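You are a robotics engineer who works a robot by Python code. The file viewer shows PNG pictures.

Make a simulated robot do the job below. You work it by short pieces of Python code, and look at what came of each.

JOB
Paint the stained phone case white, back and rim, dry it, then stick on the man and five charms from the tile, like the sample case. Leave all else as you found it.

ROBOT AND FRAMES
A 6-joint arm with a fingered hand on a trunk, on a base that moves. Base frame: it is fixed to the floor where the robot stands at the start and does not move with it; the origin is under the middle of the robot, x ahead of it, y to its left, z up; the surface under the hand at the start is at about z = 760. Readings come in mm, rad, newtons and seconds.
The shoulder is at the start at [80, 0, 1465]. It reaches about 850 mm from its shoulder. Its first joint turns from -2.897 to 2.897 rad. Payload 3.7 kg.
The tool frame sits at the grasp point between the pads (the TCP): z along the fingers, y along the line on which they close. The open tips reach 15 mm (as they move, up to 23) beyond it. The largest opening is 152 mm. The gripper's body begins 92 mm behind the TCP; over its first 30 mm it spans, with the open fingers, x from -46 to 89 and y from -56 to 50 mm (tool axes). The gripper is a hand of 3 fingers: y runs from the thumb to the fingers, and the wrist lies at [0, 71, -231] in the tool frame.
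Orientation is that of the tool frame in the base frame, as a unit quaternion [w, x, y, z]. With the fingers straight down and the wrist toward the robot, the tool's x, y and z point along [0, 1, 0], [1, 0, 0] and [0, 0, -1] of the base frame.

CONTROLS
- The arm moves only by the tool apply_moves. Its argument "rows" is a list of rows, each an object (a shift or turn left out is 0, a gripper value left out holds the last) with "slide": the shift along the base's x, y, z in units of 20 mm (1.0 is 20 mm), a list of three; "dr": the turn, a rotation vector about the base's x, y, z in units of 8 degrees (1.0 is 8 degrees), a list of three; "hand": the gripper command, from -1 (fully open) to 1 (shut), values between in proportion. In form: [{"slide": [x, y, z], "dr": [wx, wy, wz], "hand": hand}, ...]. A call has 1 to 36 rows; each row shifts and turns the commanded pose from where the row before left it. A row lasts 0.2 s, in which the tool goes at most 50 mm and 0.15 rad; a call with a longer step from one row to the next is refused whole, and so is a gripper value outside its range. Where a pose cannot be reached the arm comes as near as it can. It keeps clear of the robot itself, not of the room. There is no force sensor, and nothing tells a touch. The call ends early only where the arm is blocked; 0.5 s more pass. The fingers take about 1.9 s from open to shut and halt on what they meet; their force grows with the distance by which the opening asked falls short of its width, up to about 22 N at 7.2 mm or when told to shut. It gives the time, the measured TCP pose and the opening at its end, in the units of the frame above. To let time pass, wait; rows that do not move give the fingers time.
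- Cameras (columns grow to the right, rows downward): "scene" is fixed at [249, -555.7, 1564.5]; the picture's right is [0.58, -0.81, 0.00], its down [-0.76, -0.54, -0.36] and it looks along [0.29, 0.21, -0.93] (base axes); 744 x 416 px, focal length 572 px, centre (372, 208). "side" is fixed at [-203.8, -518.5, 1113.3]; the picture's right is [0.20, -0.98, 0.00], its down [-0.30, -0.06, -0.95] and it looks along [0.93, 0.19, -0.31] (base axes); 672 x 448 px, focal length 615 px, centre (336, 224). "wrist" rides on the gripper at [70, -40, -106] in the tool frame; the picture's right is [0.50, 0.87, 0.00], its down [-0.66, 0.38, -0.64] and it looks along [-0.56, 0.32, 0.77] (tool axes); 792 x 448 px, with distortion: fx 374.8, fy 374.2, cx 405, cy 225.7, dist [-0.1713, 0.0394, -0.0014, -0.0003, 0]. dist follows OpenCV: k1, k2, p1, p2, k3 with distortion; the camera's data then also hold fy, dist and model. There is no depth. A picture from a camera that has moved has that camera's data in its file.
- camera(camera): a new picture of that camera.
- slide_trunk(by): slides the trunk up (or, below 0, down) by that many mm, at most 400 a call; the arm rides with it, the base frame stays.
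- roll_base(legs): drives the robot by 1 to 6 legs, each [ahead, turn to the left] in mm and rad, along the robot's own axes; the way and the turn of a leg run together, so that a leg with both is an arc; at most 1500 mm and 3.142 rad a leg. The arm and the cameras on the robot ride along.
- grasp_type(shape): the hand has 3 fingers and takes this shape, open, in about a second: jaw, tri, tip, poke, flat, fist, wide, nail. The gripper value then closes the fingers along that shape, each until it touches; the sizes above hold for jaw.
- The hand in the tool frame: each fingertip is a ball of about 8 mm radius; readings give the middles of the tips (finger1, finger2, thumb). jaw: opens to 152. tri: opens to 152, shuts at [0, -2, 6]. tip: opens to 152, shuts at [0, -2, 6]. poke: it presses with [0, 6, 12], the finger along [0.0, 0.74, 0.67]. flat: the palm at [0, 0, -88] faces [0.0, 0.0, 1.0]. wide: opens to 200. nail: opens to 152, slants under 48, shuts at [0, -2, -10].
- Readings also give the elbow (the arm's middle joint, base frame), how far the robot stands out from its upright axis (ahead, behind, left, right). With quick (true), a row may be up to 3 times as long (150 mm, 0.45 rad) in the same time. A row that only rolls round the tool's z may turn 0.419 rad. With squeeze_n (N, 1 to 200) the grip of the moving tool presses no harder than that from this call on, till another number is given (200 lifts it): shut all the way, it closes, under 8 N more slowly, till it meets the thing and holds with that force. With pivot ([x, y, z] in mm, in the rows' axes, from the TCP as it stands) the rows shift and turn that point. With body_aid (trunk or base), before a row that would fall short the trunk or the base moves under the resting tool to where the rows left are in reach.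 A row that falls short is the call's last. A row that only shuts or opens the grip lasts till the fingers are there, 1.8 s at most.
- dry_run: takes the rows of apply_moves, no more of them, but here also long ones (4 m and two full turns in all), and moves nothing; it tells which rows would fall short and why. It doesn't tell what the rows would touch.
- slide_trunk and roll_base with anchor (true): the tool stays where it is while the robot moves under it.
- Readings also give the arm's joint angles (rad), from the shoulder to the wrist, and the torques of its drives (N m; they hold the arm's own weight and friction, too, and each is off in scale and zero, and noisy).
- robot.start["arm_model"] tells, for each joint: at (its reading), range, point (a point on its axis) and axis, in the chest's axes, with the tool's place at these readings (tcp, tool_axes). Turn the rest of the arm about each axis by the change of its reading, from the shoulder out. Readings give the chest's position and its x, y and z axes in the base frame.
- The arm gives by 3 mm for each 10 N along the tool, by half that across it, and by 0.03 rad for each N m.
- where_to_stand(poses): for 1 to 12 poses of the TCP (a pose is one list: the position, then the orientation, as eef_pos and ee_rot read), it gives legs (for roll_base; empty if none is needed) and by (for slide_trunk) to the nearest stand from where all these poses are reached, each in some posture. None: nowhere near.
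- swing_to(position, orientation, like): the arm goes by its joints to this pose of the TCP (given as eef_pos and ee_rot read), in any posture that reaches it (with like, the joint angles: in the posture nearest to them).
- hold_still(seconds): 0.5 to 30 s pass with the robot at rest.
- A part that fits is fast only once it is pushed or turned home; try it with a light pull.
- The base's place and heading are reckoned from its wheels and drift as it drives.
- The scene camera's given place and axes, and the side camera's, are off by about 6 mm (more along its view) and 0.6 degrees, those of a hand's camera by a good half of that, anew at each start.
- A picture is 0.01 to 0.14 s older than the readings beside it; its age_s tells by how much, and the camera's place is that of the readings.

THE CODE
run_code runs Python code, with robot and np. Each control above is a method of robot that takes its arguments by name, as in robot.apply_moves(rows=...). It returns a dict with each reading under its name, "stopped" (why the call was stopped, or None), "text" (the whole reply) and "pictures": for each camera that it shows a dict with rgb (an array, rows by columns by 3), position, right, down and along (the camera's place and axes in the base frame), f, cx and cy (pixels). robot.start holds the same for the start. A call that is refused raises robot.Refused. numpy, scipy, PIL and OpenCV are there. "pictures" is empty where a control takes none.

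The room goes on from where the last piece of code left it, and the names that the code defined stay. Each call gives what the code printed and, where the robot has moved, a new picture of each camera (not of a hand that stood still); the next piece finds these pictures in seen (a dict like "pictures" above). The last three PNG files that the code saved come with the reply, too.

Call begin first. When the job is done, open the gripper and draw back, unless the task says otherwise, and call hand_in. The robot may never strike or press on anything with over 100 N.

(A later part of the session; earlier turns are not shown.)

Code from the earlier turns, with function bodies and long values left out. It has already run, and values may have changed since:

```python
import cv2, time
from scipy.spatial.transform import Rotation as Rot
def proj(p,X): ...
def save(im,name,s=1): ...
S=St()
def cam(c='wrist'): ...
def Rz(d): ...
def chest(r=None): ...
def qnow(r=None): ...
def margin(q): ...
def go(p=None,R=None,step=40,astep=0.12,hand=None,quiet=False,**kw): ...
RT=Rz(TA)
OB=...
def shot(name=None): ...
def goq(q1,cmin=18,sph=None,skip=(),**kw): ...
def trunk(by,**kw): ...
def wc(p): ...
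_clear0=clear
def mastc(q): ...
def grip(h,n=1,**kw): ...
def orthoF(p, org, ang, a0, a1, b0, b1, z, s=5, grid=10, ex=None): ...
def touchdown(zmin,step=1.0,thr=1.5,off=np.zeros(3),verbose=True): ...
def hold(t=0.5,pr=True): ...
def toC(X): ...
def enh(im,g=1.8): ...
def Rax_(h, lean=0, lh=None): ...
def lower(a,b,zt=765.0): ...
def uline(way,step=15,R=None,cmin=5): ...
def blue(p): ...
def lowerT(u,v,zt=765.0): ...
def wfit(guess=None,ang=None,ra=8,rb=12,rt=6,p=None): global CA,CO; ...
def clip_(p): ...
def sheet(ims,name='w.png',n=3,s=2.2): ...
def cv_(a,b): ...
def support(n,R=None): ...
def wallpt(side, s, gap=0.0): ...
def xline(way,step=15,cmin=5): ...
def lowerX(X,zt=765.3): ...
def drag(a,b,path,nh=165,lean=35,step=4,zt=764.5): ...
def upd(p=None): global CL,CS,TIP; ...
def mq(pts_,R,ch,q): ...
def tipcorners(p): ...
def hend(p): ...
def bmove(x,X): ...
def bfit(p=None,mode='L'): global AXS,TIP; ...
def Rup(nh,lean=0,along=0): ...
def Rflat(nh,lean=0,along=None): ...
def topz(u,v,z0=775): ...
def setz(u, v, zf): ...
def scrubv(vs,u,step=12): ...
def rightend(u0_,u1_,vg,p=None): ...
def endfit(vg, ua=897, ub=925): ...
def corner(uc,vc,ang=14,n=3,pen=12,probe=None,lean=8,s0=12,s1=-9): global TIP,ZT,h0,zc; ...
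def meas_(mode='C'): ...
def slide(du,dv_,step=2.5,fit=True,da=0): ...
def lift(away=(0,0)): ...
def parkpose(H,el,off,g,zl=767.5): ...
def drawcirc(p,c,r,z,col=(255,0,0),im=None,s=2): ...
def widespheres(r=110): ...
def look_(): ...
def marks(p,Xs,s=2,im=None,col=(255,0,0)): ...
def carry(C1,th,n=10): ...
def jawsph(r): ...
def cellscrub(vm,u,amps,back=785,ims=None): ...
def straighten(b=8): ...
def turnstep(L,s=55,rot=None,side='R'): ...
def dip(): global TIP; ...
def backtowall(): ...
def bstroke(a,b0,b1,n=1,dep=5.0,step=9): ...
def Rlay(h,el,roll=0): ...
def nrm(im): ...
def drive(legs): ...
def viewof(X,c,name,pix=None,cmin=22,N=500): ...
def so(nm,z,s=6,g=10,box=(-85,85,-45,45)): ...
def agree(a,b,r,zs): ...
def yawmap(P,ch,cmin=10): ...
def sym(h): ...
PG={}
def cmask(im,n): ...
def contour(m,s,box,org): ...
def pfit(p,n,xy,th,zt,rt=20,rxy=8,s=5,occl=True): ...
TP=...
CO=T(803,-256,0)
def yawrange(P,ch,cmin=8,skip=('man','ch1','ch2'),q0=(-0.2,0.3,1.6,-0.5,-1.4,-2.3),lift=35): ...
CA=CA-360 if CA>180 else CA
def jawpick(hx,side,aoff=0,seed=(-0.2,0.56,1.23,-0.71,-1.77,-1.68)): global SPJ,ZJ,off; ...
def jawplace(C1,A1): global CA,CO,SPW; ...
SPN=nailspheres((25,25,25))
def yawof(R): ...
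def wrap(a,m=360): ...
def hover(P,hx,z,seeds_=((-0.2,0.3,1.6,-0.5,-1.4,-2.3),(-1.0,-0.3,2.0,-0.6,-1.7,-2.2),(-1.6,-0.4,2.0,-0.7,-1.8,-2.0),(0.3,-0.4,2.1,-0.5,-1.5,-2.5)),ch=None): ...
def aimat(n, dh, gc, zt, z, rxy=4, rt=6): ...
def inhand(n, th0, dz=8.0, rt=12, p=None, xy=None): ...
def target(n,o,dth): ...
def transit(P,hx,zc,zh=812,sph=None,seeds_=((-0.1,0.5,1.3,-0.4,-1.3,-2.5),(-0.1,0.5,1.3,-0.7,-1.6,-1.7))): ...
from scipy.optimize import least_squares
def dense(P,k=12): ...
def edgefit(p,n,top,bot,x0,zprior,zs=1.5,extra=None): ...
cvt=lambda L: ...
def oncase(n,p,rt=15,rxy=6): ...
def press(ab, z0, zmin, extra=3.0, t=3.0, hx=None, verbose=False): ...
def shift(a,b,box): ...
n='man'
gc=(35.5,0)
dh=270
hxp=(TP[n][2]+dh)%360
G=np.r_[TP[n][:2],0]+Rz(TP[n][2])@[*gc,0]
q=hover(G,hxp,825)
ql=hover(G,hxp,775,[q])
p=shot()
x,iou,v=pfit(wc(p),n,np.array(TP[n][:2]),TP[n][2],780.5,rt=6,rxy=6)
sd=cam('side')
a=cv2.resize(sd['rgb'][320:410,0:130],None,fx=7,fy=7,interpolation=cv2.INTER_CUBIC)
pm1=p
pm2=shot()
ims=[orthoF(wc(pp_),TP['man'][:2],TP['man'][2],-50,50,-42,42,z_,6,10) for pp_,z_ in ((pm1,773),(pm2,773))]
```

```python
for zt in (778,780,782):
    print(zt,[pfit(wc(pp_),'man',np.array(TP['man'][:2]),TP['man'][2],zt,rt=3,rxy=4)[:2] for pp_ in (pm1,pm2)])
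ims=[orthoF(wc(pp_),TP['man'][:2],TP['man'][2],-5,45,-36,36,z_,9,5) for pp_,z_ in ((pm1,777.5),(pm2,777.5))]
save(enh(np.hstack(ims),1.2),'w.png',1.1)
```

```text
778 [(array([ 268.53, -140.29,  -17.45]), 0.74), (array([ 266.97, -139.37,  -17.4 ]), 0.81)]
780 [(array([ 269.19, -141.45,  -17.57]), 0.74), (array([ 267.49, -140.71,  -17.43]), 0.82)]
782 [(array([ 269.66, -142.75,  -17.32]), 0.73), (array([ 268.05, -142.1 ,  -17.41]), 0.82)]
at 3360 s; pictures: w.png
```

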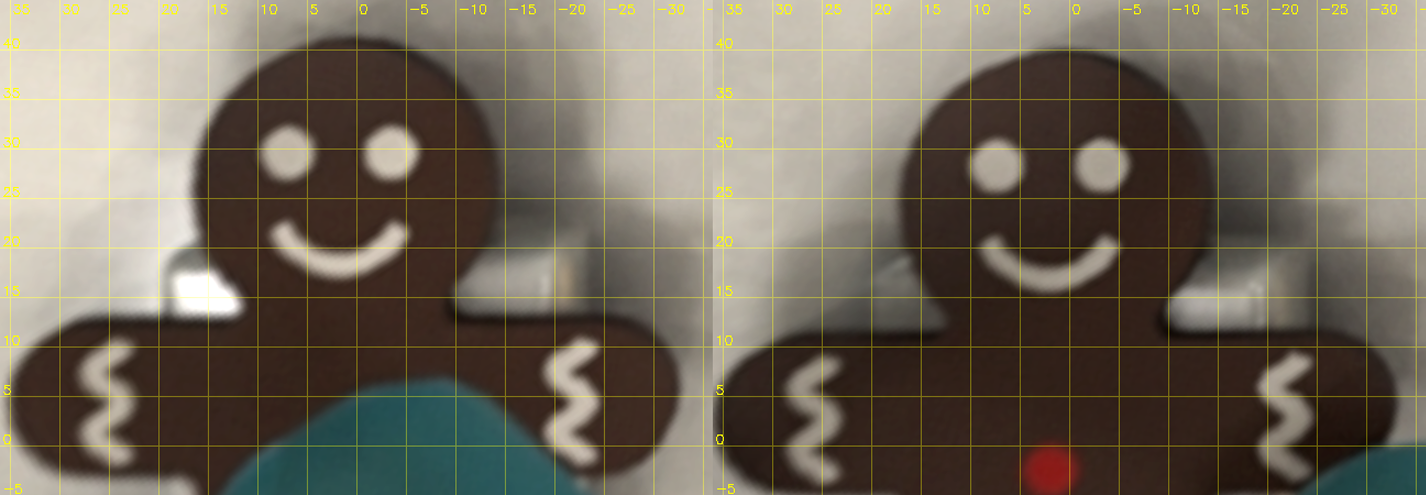

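```python
grip(0.47); hold(0.5,False); TP['man']=(268.3,-141.3,-17.4)
gc=(37.0,0)
G=np.r_[TP[n][:2],0]+Rz(TP[n][2])@[*gc,0]
go(np.r_[G[:2],797],step=6,quiet=True); hold(0.5,False)
v1=aimat('man',270,gc,780.5,787,rxy=4,rt=3); hold(0.5,False)
v2=aimat('man',270,gc,780.5,784,rxy=3,rt=3); hold(0.5,False)
print(touchdown(777.5,0.8,1.5))
p=shot(); x,iou,v3=pfit(wc(p),n,np.array(TP[n][:2]),TP[n][2],780.5,rt=3,rxy=3); print(x,iou,p['Tp'],S.last['fingertips'])
sheet([v1,v2,v3],'w2.png',3,1.4); save(enh(p['rgb'][80:380,200:640],1.6),'w.png',2.6)
```

```text
0.47 gap 40.0 [[22.5, 13.2, -9.6], [-23.1, 13.3, -10.5], [-0.5, -28.9, -9.8]] [291.6, -149.6, 804.8]
man [ 269.8  -141.83  -17.17] 0.77 err [ 1.44 -2.54] 0.3 z 796.8
man [ 267.63 -141.03  -17.36] 0.8 err [-0.55  0.57] -0.4 z 786.7
z 783.2 meas 784.2 fk 784.1 F 0.07 [ 0.45  2.55  4.9  -0.56 -0.02 -0.11]
z 782.4 meas 782.7 fk 783.0 F -0.12 [ 0.4   2.61  4.97 -0.56 -0.02 -0.1 ]
z 781.6 meas 781.9 fk 782.3 F -0.26 [ 0.53  3.32  4.8  -0.59  0.06 -0.07]
z 780.8 meas 782.0 fk 782.3 F -0.14 [ 0.54  3.19  4.78 -0.6   0.06 -0.07]
z 780.0 meas 780.6 fk 781.4 F -0.07 [ 0.42  3.47  4.56 -0.65  0.13 -0.04]
z 779.2 meas 780.6 fk 780.3 F 0.82 [ 0.83  3.23  4.48 -0.56  0.05 -0.12]
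z 778.4 meas 779.6 fk 778.8 F 0.15 [ 0.17  2.69  4.58 -0.67  0.14 -0.03]
z 777.6 meas 777.7 fk 778.2 F 0.11 [ 0.56  3.15  4.81 -0.57  0.04 -0.07]
False
[ 267.77 -139.7   -17.17] 0.82 [ 304.28 -153.09  778.25] [[24.1, 14.8, -9.9], [-23.6, 14.0, -9.6], [0.0, -28.8, -9.6]]
at 3369 s; pictures: scene, wrist, side, w2.png, w.png
```

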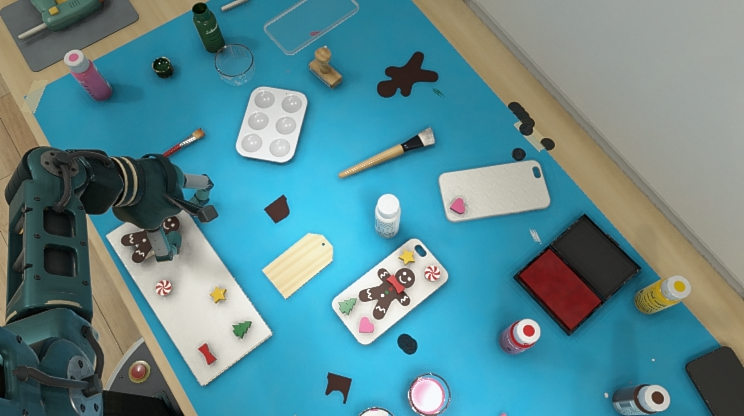

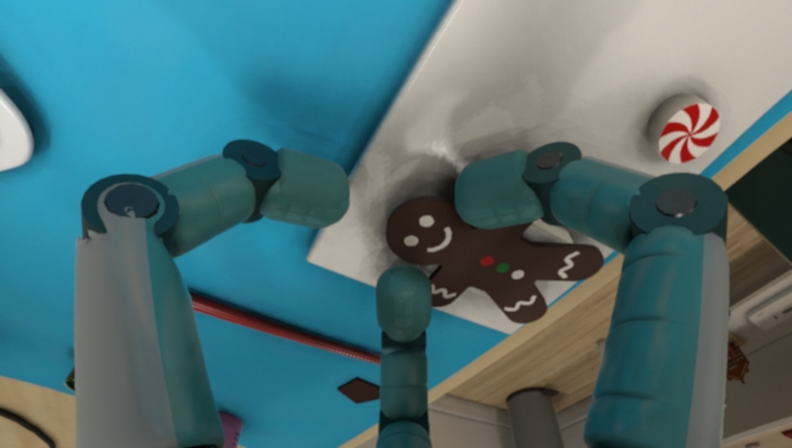

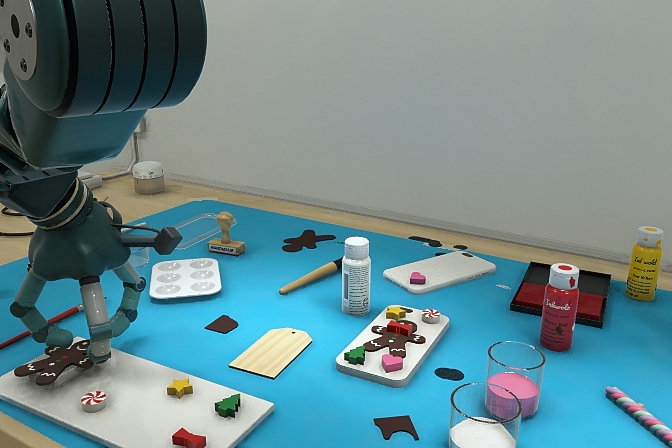

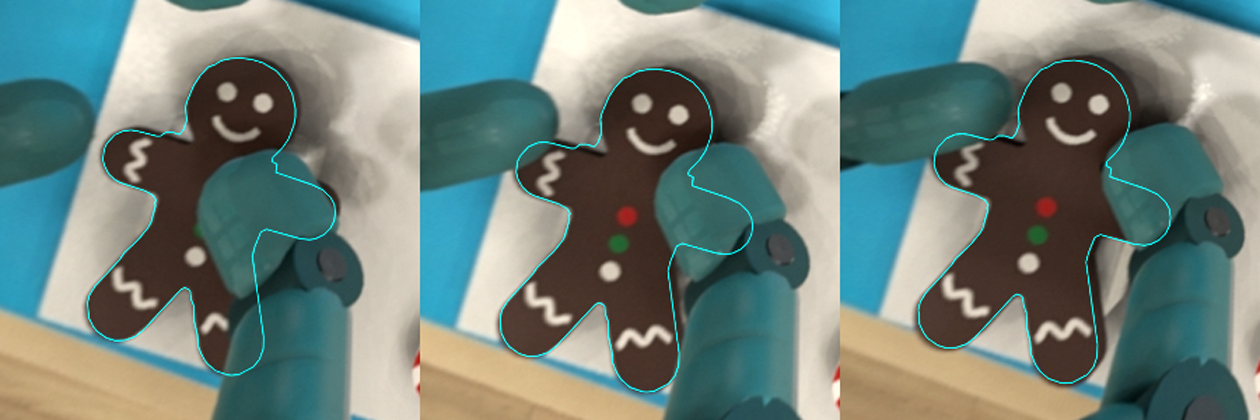

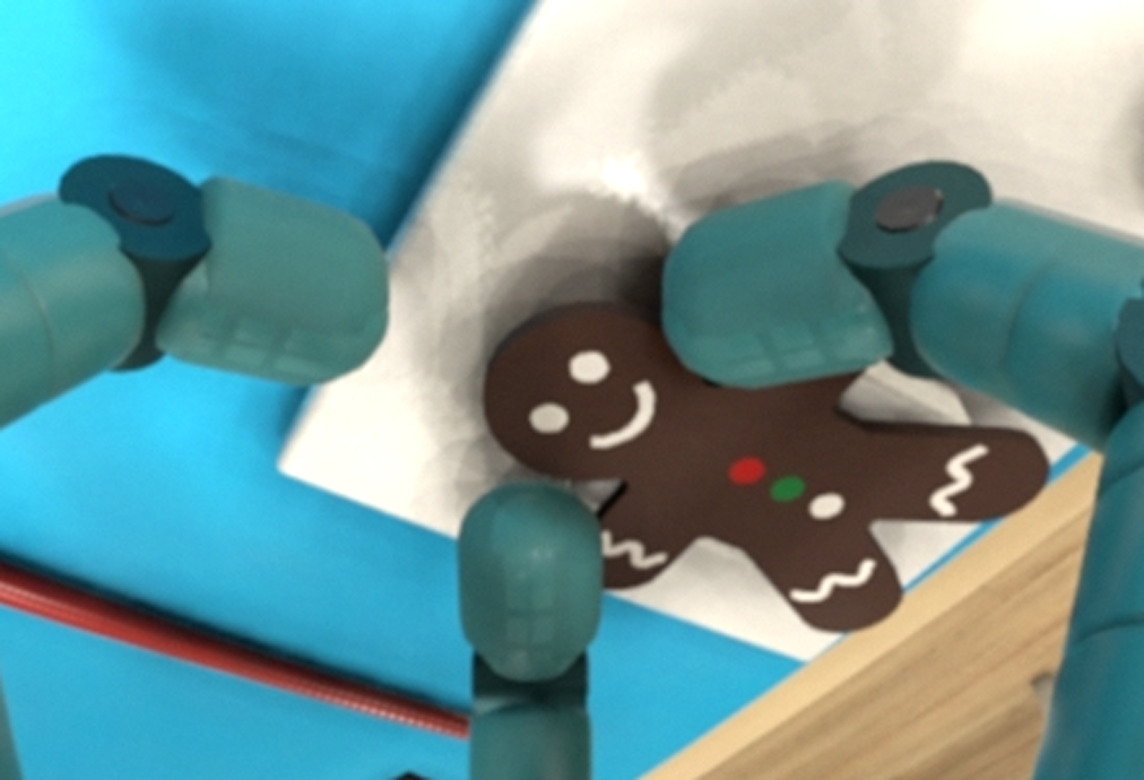

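```python
e=Rz(-17.3)@[-1.0,0,0]
go(S.p+e,quiet=True); print(touchdown(776.5,1.0,1.5))
grip(1.0,squeeze_n=5); hold(1.5)
p=shot(); x,iou,v3=pfit(wc(p),n,np.array(TP[n][:2]),TP[n][2],780.5,rt=9,rxy=12); print(x,iou,p['Tp'],S.last['fingertips'])
save(v3,'w2.png',2); save(enh(p['rgb'][80:380,200:640],1.6),'w.png',2.6)
```

```text
z 776.6 meas 778.0 fk 777.5 F 1.88 [ 0.51  3.08  3.81 -0.48  0.12 -0.03]
True
1.0 gap 20.6 [[20.1, 11.4, -10.1], [-19.5, 11.4, -10.0], [-0.1, -11.8, -11.1]] [301.8, -154.4, 777.8]
hold 3373.8 20.6 [[20.1, 11.4, -10.1], [-20.5, 11.2, -9.0], [-0.1, -11.8, -11.1]] [301.7, -154.4, 777.8] [0.26, 2.53, -0.06, 4.31, -0.22, 0.13, -0.01]
[ 269.41 -139.84  -17.8 ] 0.8 [ 304.97 -152.63  777.68] [[20.1, 11.4, -10.1], [-20.5, 11.2, -9.0], [-0.1, -11.8, -11.1]]
at 3374 s; pictures: scene, wrist, side, w2.png, w.png
```

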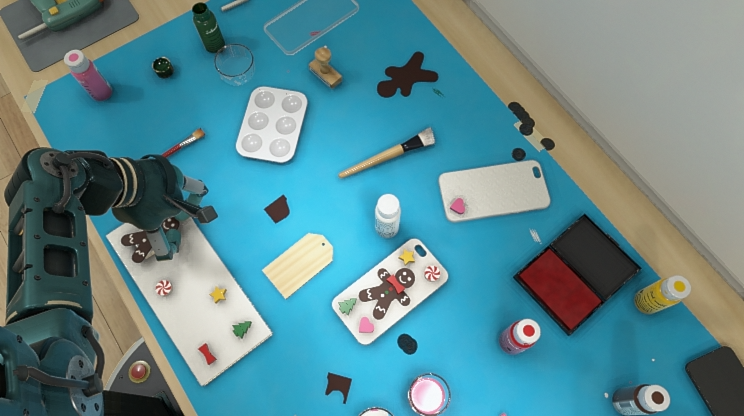

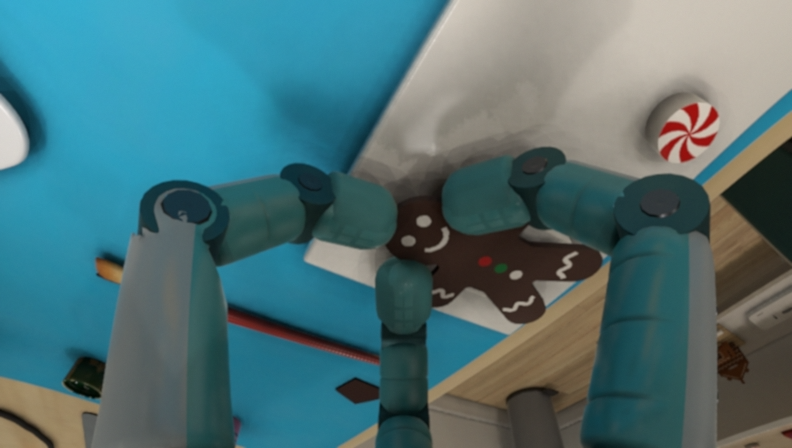

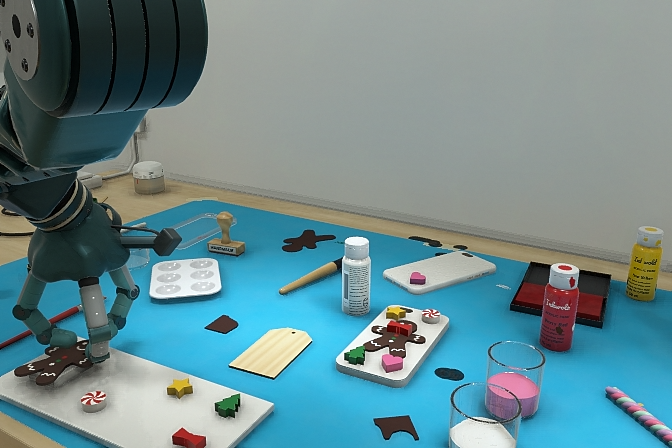

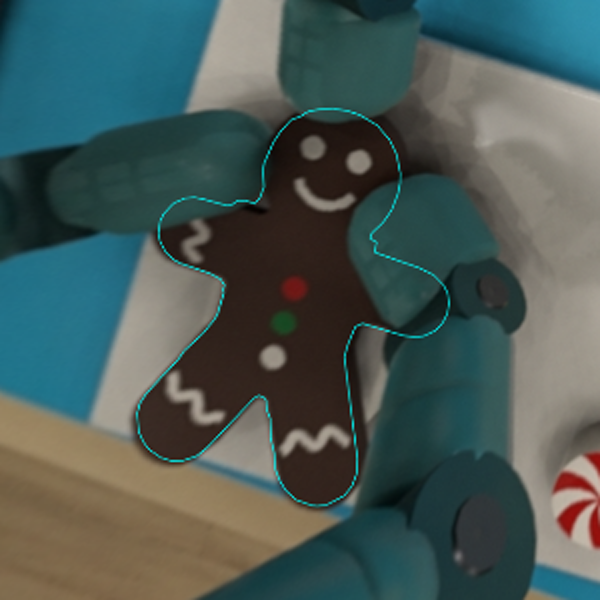

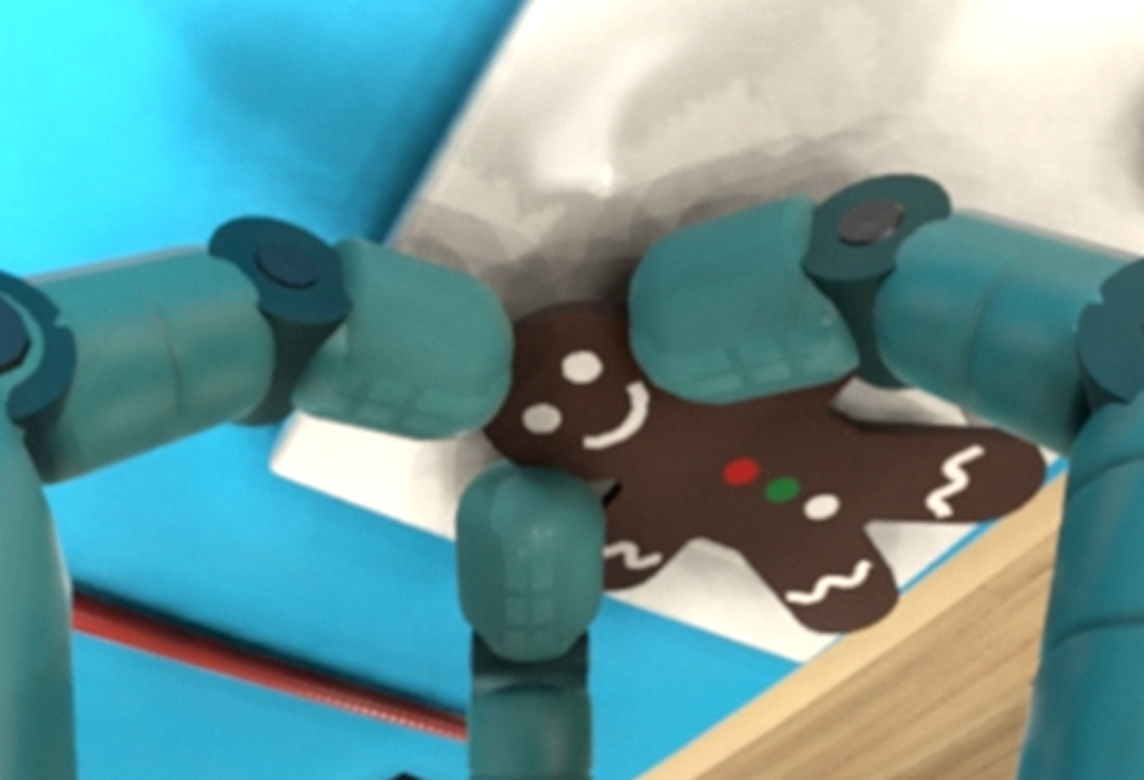

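```python
pg0=p
go(S.p+[0,0,11],step=2,quiet=True); hold(0.7)
p=shot(); sd=cam('side')
for dz in (1,3,5): print(dz,inhand('man',90,dz=dz,p=p,rt=6,xy=(0,37.5))[:3])
save(np.vstack([enh(pg0['rgb'][130:350,300:640],1.6),enh(p['rgb'][130:350,300:640],1.6)]),'w.png',2.2); save(sd['rgb'][290:410,0:160],'w2.png',6)
```

```text
hold 3376.2 21.0 [[20.1, 11.4, -10.1], [-20.5, 11.2, -9.0], [-0.6, -11.9, -11.2]] [302.4, -152.8, 788.4] [0.55, 3.12, 0.02, 4.75, -0.61, 0.07, -0.06]
1 (array([-2.75, 39.4 , -1.04]), np.float64(89.48245169949308), 0.79)
3 (array([-1.37, 37.66, -3.03]), np.float64(89.66182460396124), 0.78)
5 (array([-0.04, 35.58, -5.02]), np.float64(90.0061784955609), 0.76)
at 3376 s; pictures: scene, wrist, side, w.png, w2.png
```

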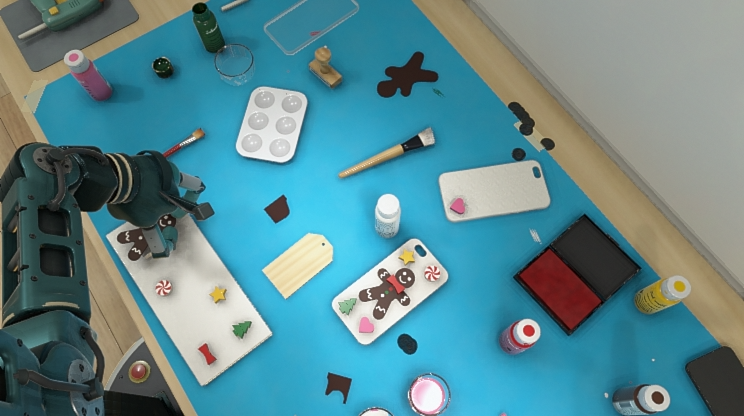

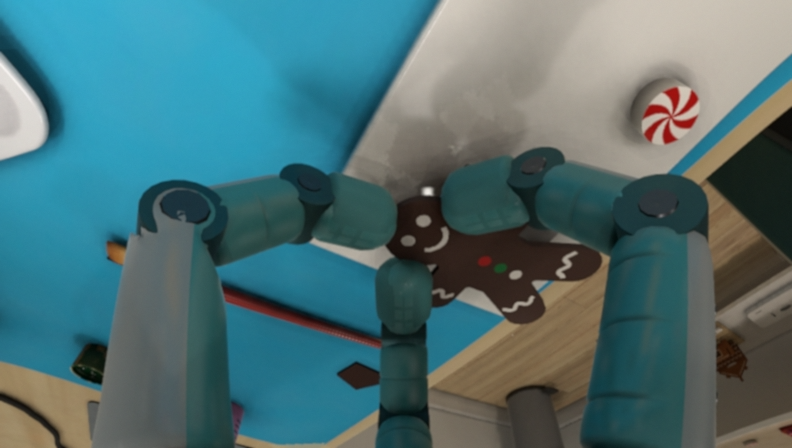

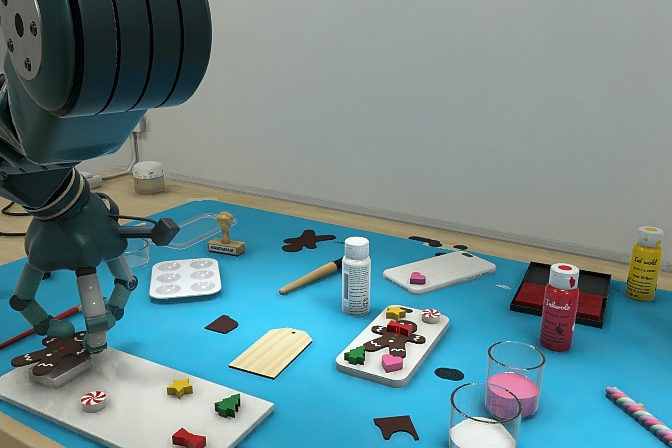

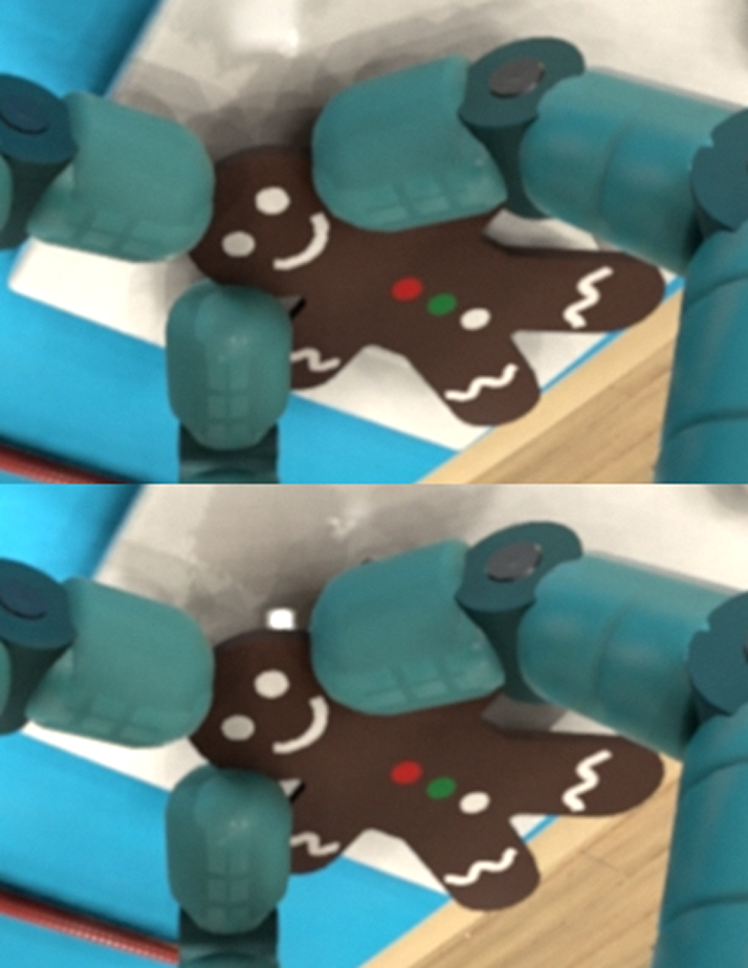

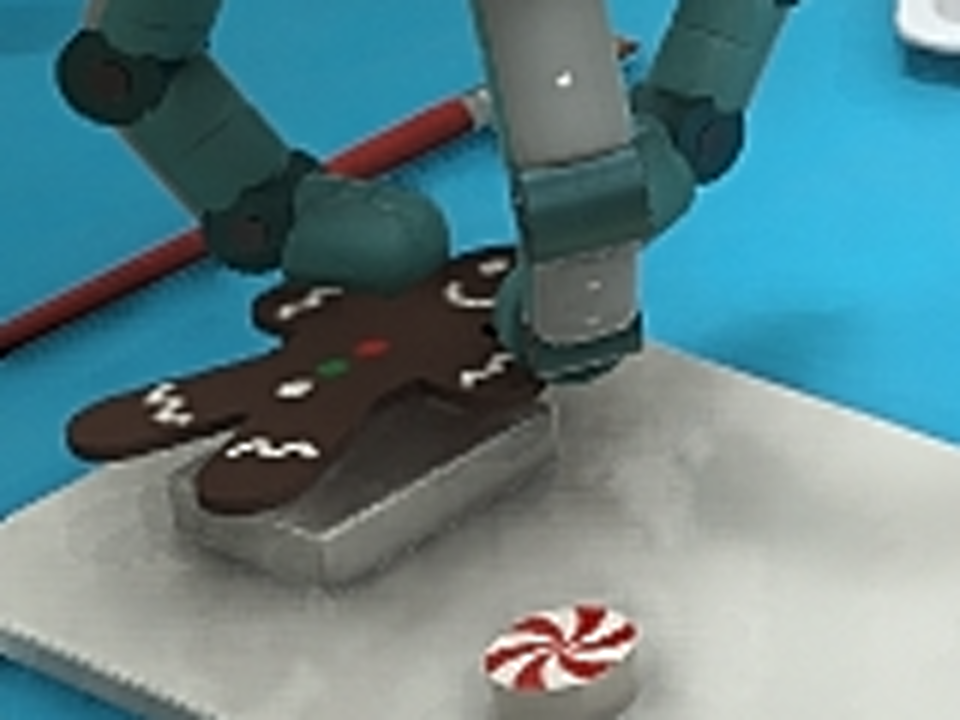

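```python
o,dth,iou,v=inhand('man',90,dz=2.5,p=p,rt=6,xy=(0,37.5)); print(o,dth)
SPM=np.vstack([SPN,[[16,73,-1,11],[-18,73,-1,11],[-1,48,-1,16],[25,32,-1,9],[-27,32,-1,9]]])
go(S.p+[0,0,50],step=8,quiet=True)
P,hx=target('man',o,dth); print(P,hx,P@RT)
cp,cR=chest()
for zc in (1270,1250,1230,1210):
    try:
        ch=(np.r_[cp[:2],zc],cR); q0=hover(P,hx,768,((-0.1,0.5,1.3,-0.4,-1.3,-2.5),(-0.1,0.5,1.3,-0.7,-1.6,-1.7)),ch); print(zc,q0,margin(q0),_clear0(np.r_[P[:2],768],Rax_(hx),q0,ch,SPM,('case',),False))
    except AssertionError: print(zc,'none')
```

```text
[-1.77 37.98 -2.54] 89.74458000484384
[ 646.1  -540.08    0.  ] 224.26587754720583 [ 787.26 -298.93    0.  ]
1270 [ 0.06  0.71  0.85 -0.32 -0.93 -2.63] 0.3705262129500273 (57.6, 'ink1', 4)
1250 [ 0.06  0.71  0.94 -0.3  -1.01 -2.66] 0.3391368006207154 (57.6, 'ink1', 4)
1230 [ 0.06  0.7   1.02 -0.29 -1.09 -2.69] 0.3133149517542799 (57.6, 'ink1', 4)
1210 [ 0.06  0.71  1.09 -0.28 -1.16 -2.71] 0.29108844107762133 (57.6, 'ink1', 4)
at 3379 s; pictures: scene, wrist, side
```

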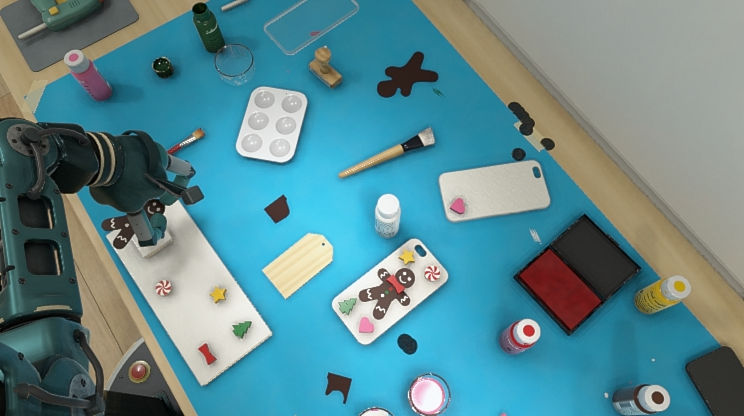

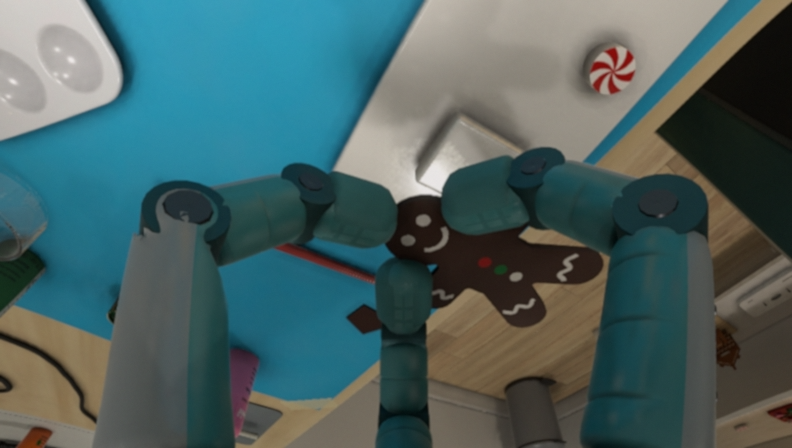

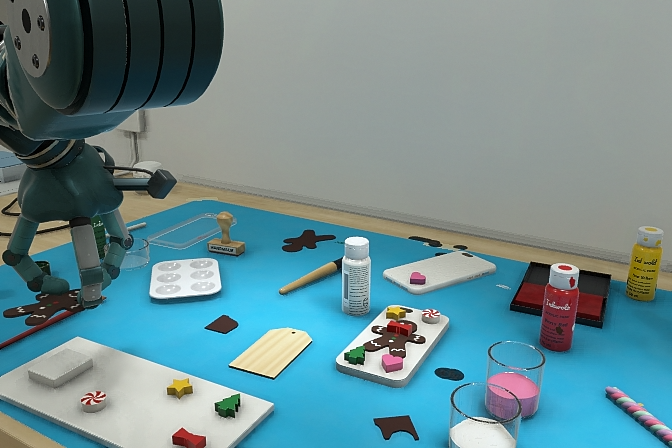

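```python
pg1=shot()
transit(P,hx,1245,zh=806,sph=SPM); hold(0.5)
p=shot(); wfit(p=p,ra=5,rb=5,rt=3)
for dz in (1,2.5,5): print(dz,inhand('man',90,dz=dz,p=p,rt=6,xy=(0,37.5))[:3])
save(np.vstack([enh(q_['rgb'][170:350,340:640],1.6) for q_ in (pg0,pg1,p)]),'w.png',2.0)
```

```text
place posture [ 0.06  0.7   0.97 -0.3  -1.03 -2.67] [ 0.06  0.71  1.1  -0.28 -1.17 -2.71] (57.6, 'ink1', 4)
trunk [49.0, -267.3, 1247.6] [647.7, -541.0, 807.9] None
hold 3386.8 20.2 [[19.3, 10.6, -10.6], [-20.5, 11.2, -9.0], [-0.6, -12.1, -11.6]] [647.7, -541.0, 807.3] [0.51, 16.09, -0.07, 5.45, -0.29, 0.54, -0.06]
case uv [ 754.43 -281.65] -45.9
1 (array([-3.15, 40.55, -1.14]), np.float64(87.61906288523505), 0.72)
2.5 (array([-2.16, 39.15, -2.63]), np.float64(87.46063284848645), 0.73)
5 (array([-0.35, 36.92, -5.12]), np.float64(87.76607445458433), 0.73)
at 3387 s; pictures: scene, wrist, side, w.png
```

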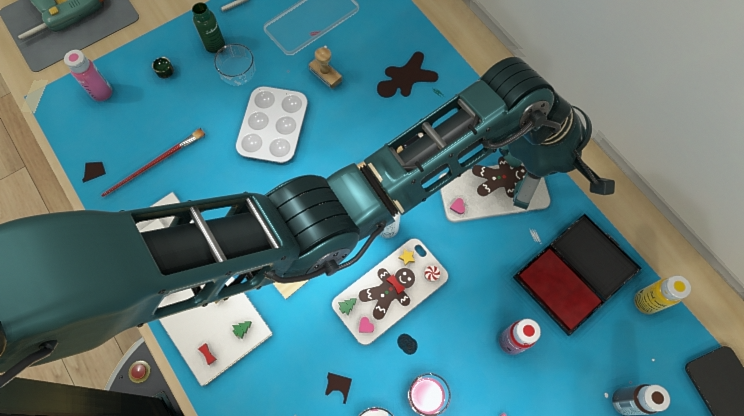

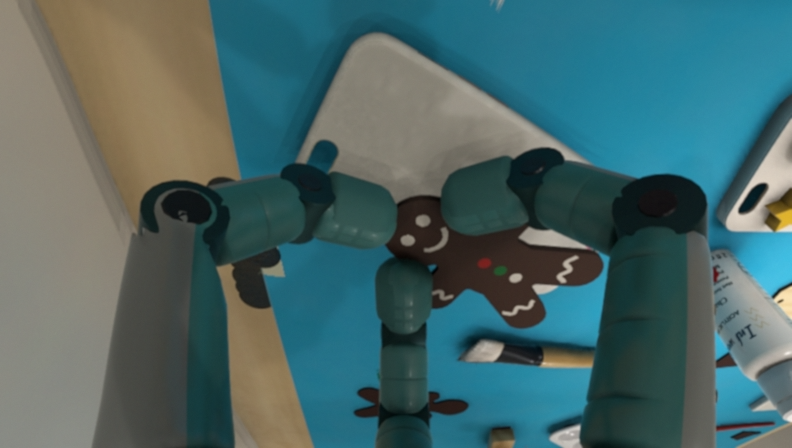

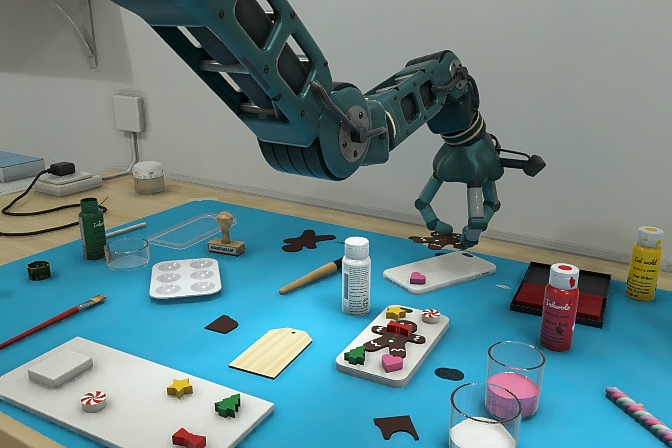

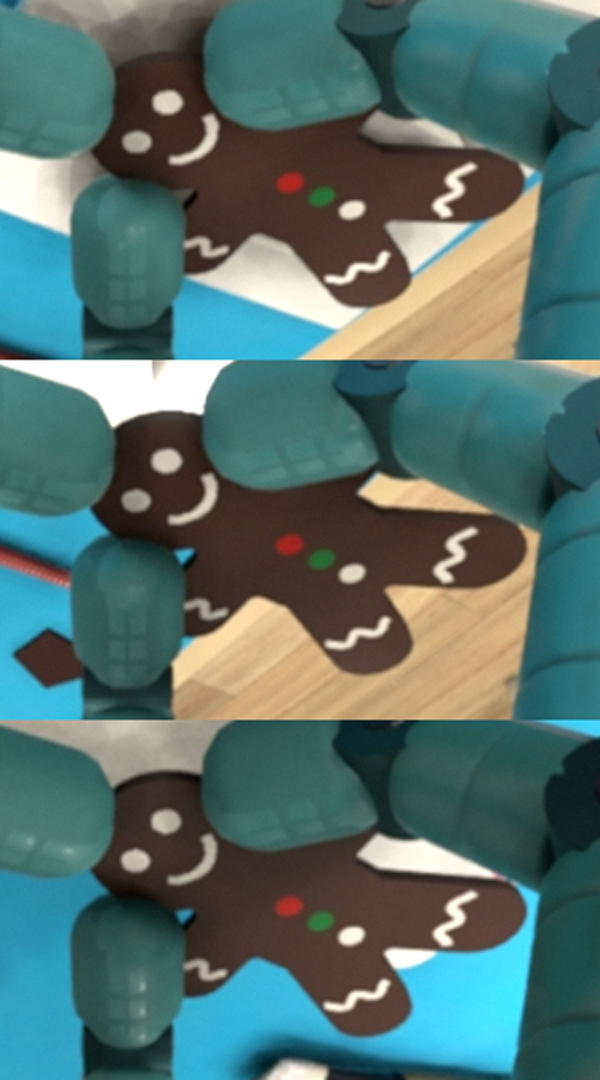

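```python
def blobs(p,G):
    f=p['rgb'].astype(np.float32); out=[]
    for (x,y,rx,ry,kind) in G:
        x0,x1,y0,y1=int(x-rx),int(x+rx+1),int(y-ry),int(y+ry+1); w=f[y0:y1,x0:x1]
        v={'w':w[...,2]+w[...,1],'r':w[...,0]-w[...,1],'g':w[...,1]-w[...,0]}[kind]
        lo=np.percentile(v,25); m=np.clip((v-lo)/(v.max()-lo)-0.35,0,0.4)
        n_,lab=cv2.connectedComponents((m>0).astype(np.uint8)); yy,xx=np.mgrid[y0:y1,x0:x1]
        k=min(range(1,n_),key=lambda k:np.hypot(xx[lab==k].mean()-x,yy[lab==k].mean()-y)+(50 if (lab==k).sum()<8 else 0)); m=m*(lab==k)
        out.append(((xx*m).sum()/m.sum(),(yy*m).sum()/m.sum()))
    return np.array(out)
GM=[(423,221,11,10,'w'),(408,241,11,9,'w'),(485,262,11,10,'r'),(500,269,11,10,'g'),(516,276,10,9,'w'),(568,266,14,17,'w'),(518,307,19,10,'w')]
u0=blobs(pg0,GM); print(u0)
def backp(p,uv,z):
    out=[]
    for u in uv:
        s=least_squares(lambda x:proj(p,np.array([[x[0],x[1],z]]))[0]-u,p['Tp'][:2]); out.append([*s.x,z])
    return np.array(out)
x0_,iou,_=pfit(wc(pg0),'man',np.array(TP['man'][:2]),TP['man'][2],780.5,rt=3,rxy=4)
FM=(backp(wc(pg0),u0,780.5)-[x0_[0],x0_[1],780.5])@Rz(x0_[2]); print(FM)
def manpose(p):
    u=blobs(p,GM); pw=wc(p); R0=Rz(yawof(p['TR'])+89.7); t0=p['Tp']+p['TR']@[-1.5,38,-2.8]
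    def pose(x): return Rot.from_rotvec(np.radians(x[3:])).as_matrix()@R0,t0+x[:3]
    def res(x):
        R,t=pose(x); hd=p['TR'].T@(R@[28,0,0]+t-p['Tp'])
        return np.r_[(proj(pw,FM@R.T+t)-u).ravel()/0.3,(hd[2]+2.8)/0.7]
    s=least_squares(res,np.zeros(6)); R,t=pose(s.x); return R,t,np.sqrt((s.fun**2).mean())
for q_ in (pg0,pg1,p):
    R,t,e=manpose(q_); Rt=q_['TR'].T@R; print(q_['TR'].T@(t-q_['Tp']),'yaw',wrap(yawof(R)-yawof(q_['TR'])).round(1),'z of head,legs,armL,armR',[round(float((R@np.array(a)+t-q_['Tp'])[2]),1) for a in ((40,0,0),(-40,0,0),(6,32,0),(6,-32,0))],round(e,2))
```

```text
[[423.34 220.78]
 [408.11 240.46]
 [484.57 260.95]
 [500.41 267.89]
 [515.6  274.49]
 [565.56 264.78]
 [518.91 304.74]]
[[ 31.12  -4.63   0.  ]
 [ 30.99   5.74   0.  ]
 [  0.75   0.3    0.  ]
 [ -7.05   0.24   0.  ]
 [-14.89   0.17   0.  ]
 [-29.01 -13.92   0.  ]
 [-29.34  14.1    0.  ]]
[-1.52 37.77 -2.85] yaw 89.7 z of head,legs,armL,armR [2.8, 2.8, 2.8, 2.8] 0.01
[-1.66 37.71 -3.25] yaw 89.8 z of head,legs,armL,armR [2.0, 4.4, 3.2, 2.9] 0.29
[-1.9  37.65 -3.54] yaw 89.7 z of head,legs,armL,armR [1.9, 5.0, 3.0, 3.3] 0.36
at 3387 s; pictures: none, as the robot has not moved
```

```python
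def aimman(z):
    p=shot(); wfit(p=p,ra=4,rb=4,rt=3); R,t,e=manpose(p); Rc=Rz(CA)@R.T; rvv=Rot.from_matrix(Rc).as_rotvec()
    tn=p['Tp']+Rc@(t-p['Tp']); d=(CO-tn)[:2]; print('rot err',np.degrees(rvv),'xy err',d,'man z',t[2].round(1),'fit',round(e,2))
    assert np.abs(d).max()<7 and np.linalg.norm(rvv)<0.09
    go(np.r_[S.p[:2]+d,z],Rc@S.R,step=5,quiet=True); hold(0.5,False); return p
aimman(789); aimman(778)
p=shot(); wfit(p=p,ra=4,rb=4,rt=3); R,t,e=manpose(p); print(toC(t),Rot.from_matrix(Rz(CA).T@R).as_rotvec(degrees=True),p['Tp'])
save(enh(orthoF(wc(p),CO,CA,-90,90,-50,50,769.5,5,10),1.4),'w.png')
```

```text
case uv [ 754.5 -281.7] -45.8
rot err [-1.45 -1.75  0.16] xy err [-2.79 -1.98] man z 811.1 fit 0.38
case uv [ 753.17 -279.41] -45.4
rot err [0.27 0.48 0.63] xy err [-0.51  3.04] man z 790.5 fit 0.4
case uv [ 753.52 -281.64] -45.7
[ -1.5    0.85 779.39] [-0.28 -0.02  0.14] [ 644.67 -539.31  777.42]
at 3390 s; pictures: scene, wrist, side, w.png
```

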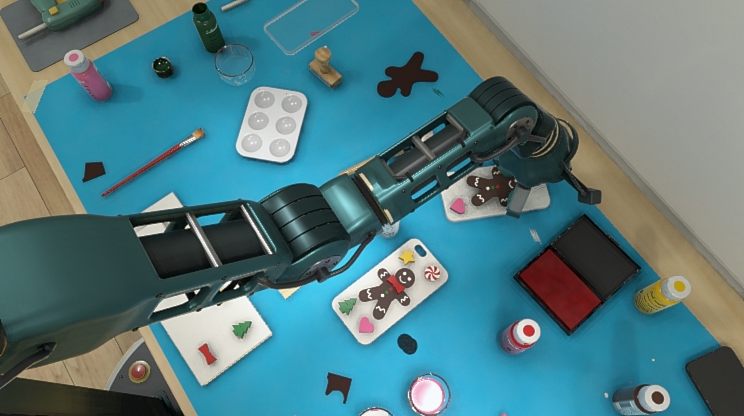

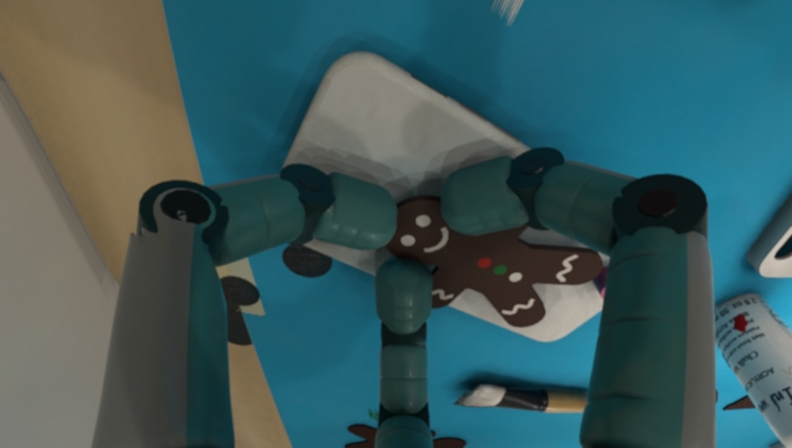

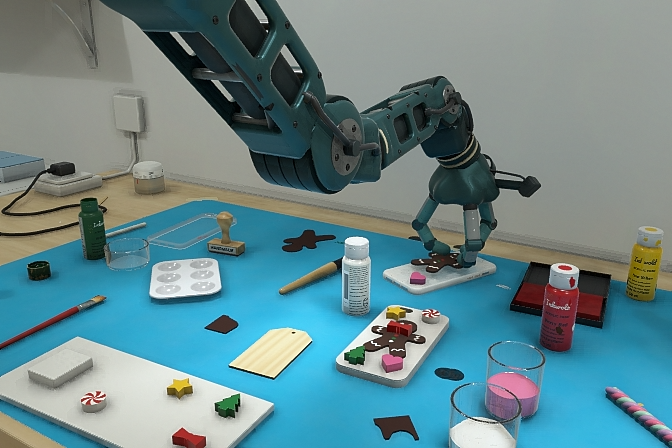

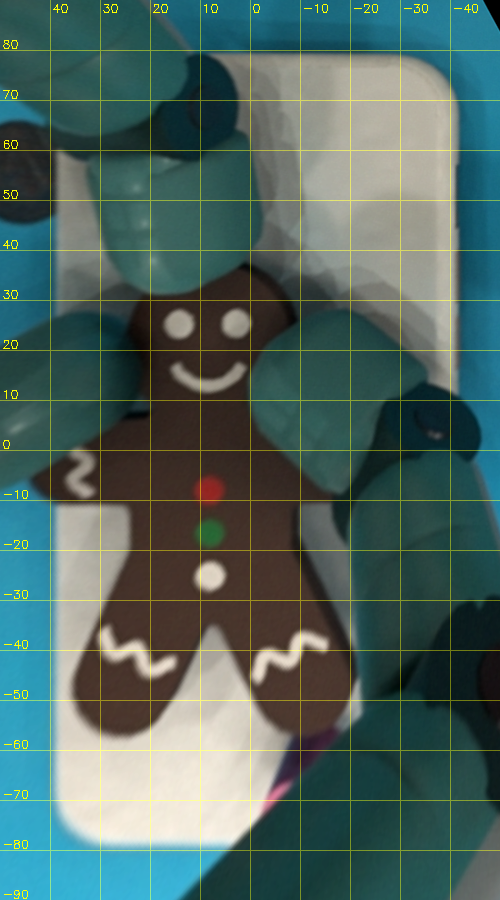

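```python
d=(CO-t)[:2]; go(np.r_[S.p[:2]+d,774.5],step=2,quiet=True); hold(0.5,False)
p=shot(); wfit(p=p,ra=4,rb=4,rt=3); R,t,e=manpose(p); print(toC(t),Rot.from_matrix(Rz(CA).T@R).as_rotvec(degrees=True),p['Tp'])
d=(CO-t)[:2]
if np.linalg.norm(d)>0.8: go(np.r_[S.p[:2]+d*0.8,S.p[2]],quiet=True); hold(0.5,False)
print(touchdown(766,0.7,2.0))
p=shot(); wfit(p=p,ra=4,rb=4,rt=3); R,t,e=manpose(p); print(toC(t),Rot.from_matrix(Rz(CA).T@R).as_rotvec(degrees=True),p['Tp'])
save(enh(orthoF(wc(p),CO,CA,-90,90,-50,50,769.5,5,10),1.4),'w.png')
```

```text
case uv [ 754.74 -281.03] -45.8
[  1.06   0.35 775.79] [-0.84  1.03  0.05] [ 647.36 -541.24  773.47]
z 773.8 meas 772.8 fk 772.4 F -0.03 [ 0.54 16.12  5.4  -0.35  0.61 -0.04]
z 773.1 meas 772.8 fk 772.8 F 0.20 [ 0.53 15.85  5.62 -0.3   0.53 -0.07]
z 772.4 meas 772.3 fk 771.3 F -0.00 [ 0.49 16.18  5.62 -0.29  0.52 -0.07]
z 771.7 meas 770.7 fk 770.4 F 0.28 [ 0.74 15.59  5.42 -0.23  0.63 -0.1 ]
z 771.0 meas 770.6 fk 770.4 F 0.19 [ 0.48 15.52  5.52 -0.33  0.55 -0.07]
z 770.3 meas 769.5 fk 768.9 F -0.34 [ 0.56 16.16  5.54 -0.32  0.58 -0.05]
z 769.6 meas 770.6 fk 769.7 F 0.20 [ 0.56 15.55  5.49 -0.3   0.56 -0.07]
z 768.9 meas 768.9 fk 769.3 F 0.08 [ 0.47 15.71  5.5  -0.34  0.54 -0.06]
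z 768.2 meas 768.6 fk 767.9 F 0.59 [ 0.64 15.04  5.53 -0.37  0.48 -0.13]
z 767.5 meas 768.4 fk 767.9 F 1.54 [ 0.62 14.63  5.   -0.21  0.44 -0.09]
z 766.8 meas 768.4 fk 767.9 F 2.20 [ 0.55 14.65  4.56 -0.25  0.38 -0.08]
True
case uv [ 753.25 -281.43] -45.5
[ -0.19  -1.79 770.52] [-0.62  0.78 -0.27] [ 643.52 -541.77  767.98]
at 3399 s; pictures: scene, wrist, side, w.png
```

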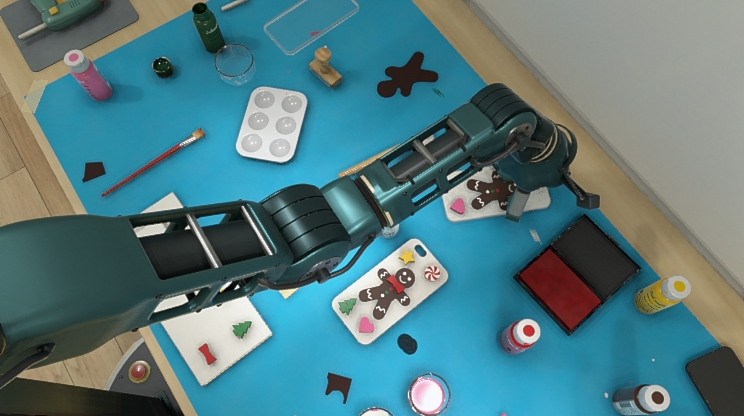

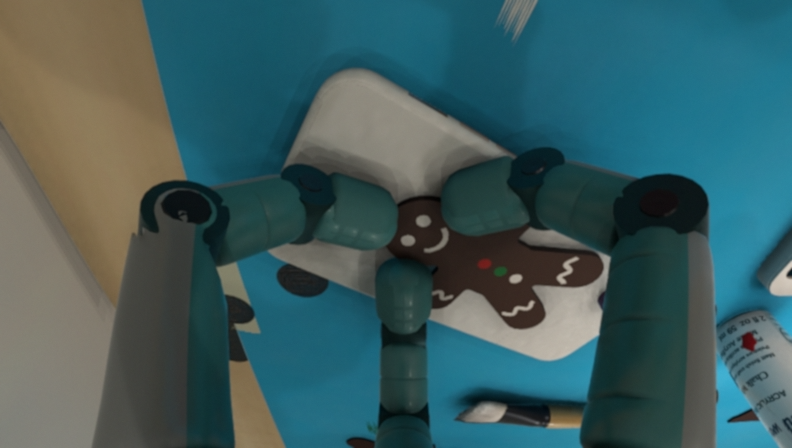

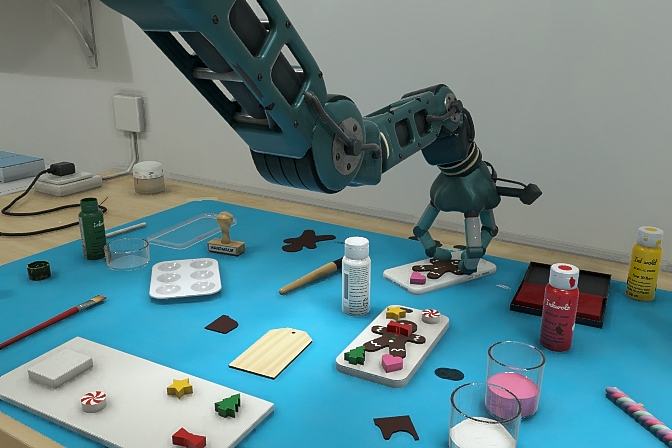

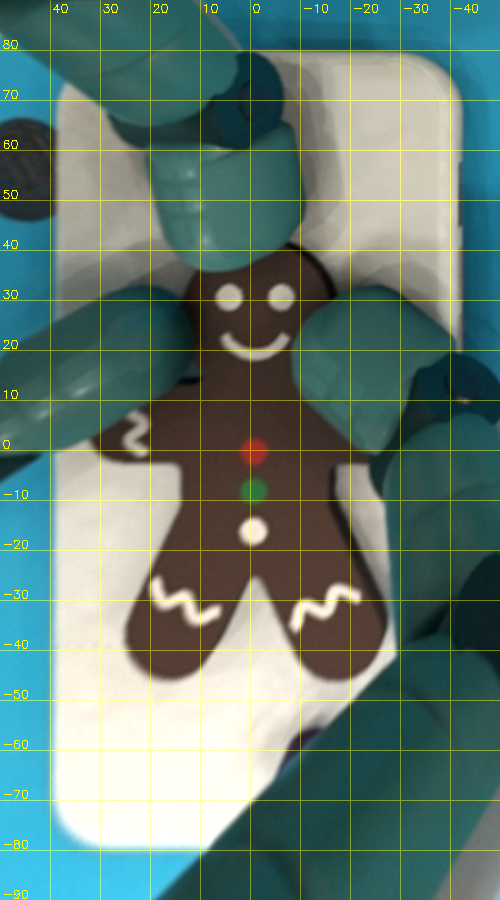

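```python
pA=p; sA=cam('side')
go(S.p+[0,0,5.0],step=1.5,quiet=True); hold(0.5,False)
p=shot(); wfit(p=p,ra=4,rb=4,rt=3); R,t,e=manpose(p); print(toC(t),Rot.from_matrix(Rz(CA).T@R).as_rotvec(degrees=True),p['Tp'],e); sB=cam('side')
save(np.vstack([s_['rgb'][225:305,370:510] for s_ in (sA,sB)]),'w2.png',6)
save(enh(orthoF(wc(p),CO,CA,-90,90,-50,50,769.5,5,10),1.4),'w.png')
```

```text
case uv [ 753.47 -281.16] -45.6
[ -1.39  -0.43 773.5 ] [ 0.18  0.76 -0.17] [ 643.97 -539.8   771.02] 0.39248787565671317
at 3400 s; pictures: scene, wrist, side, w2.png, w.png
```

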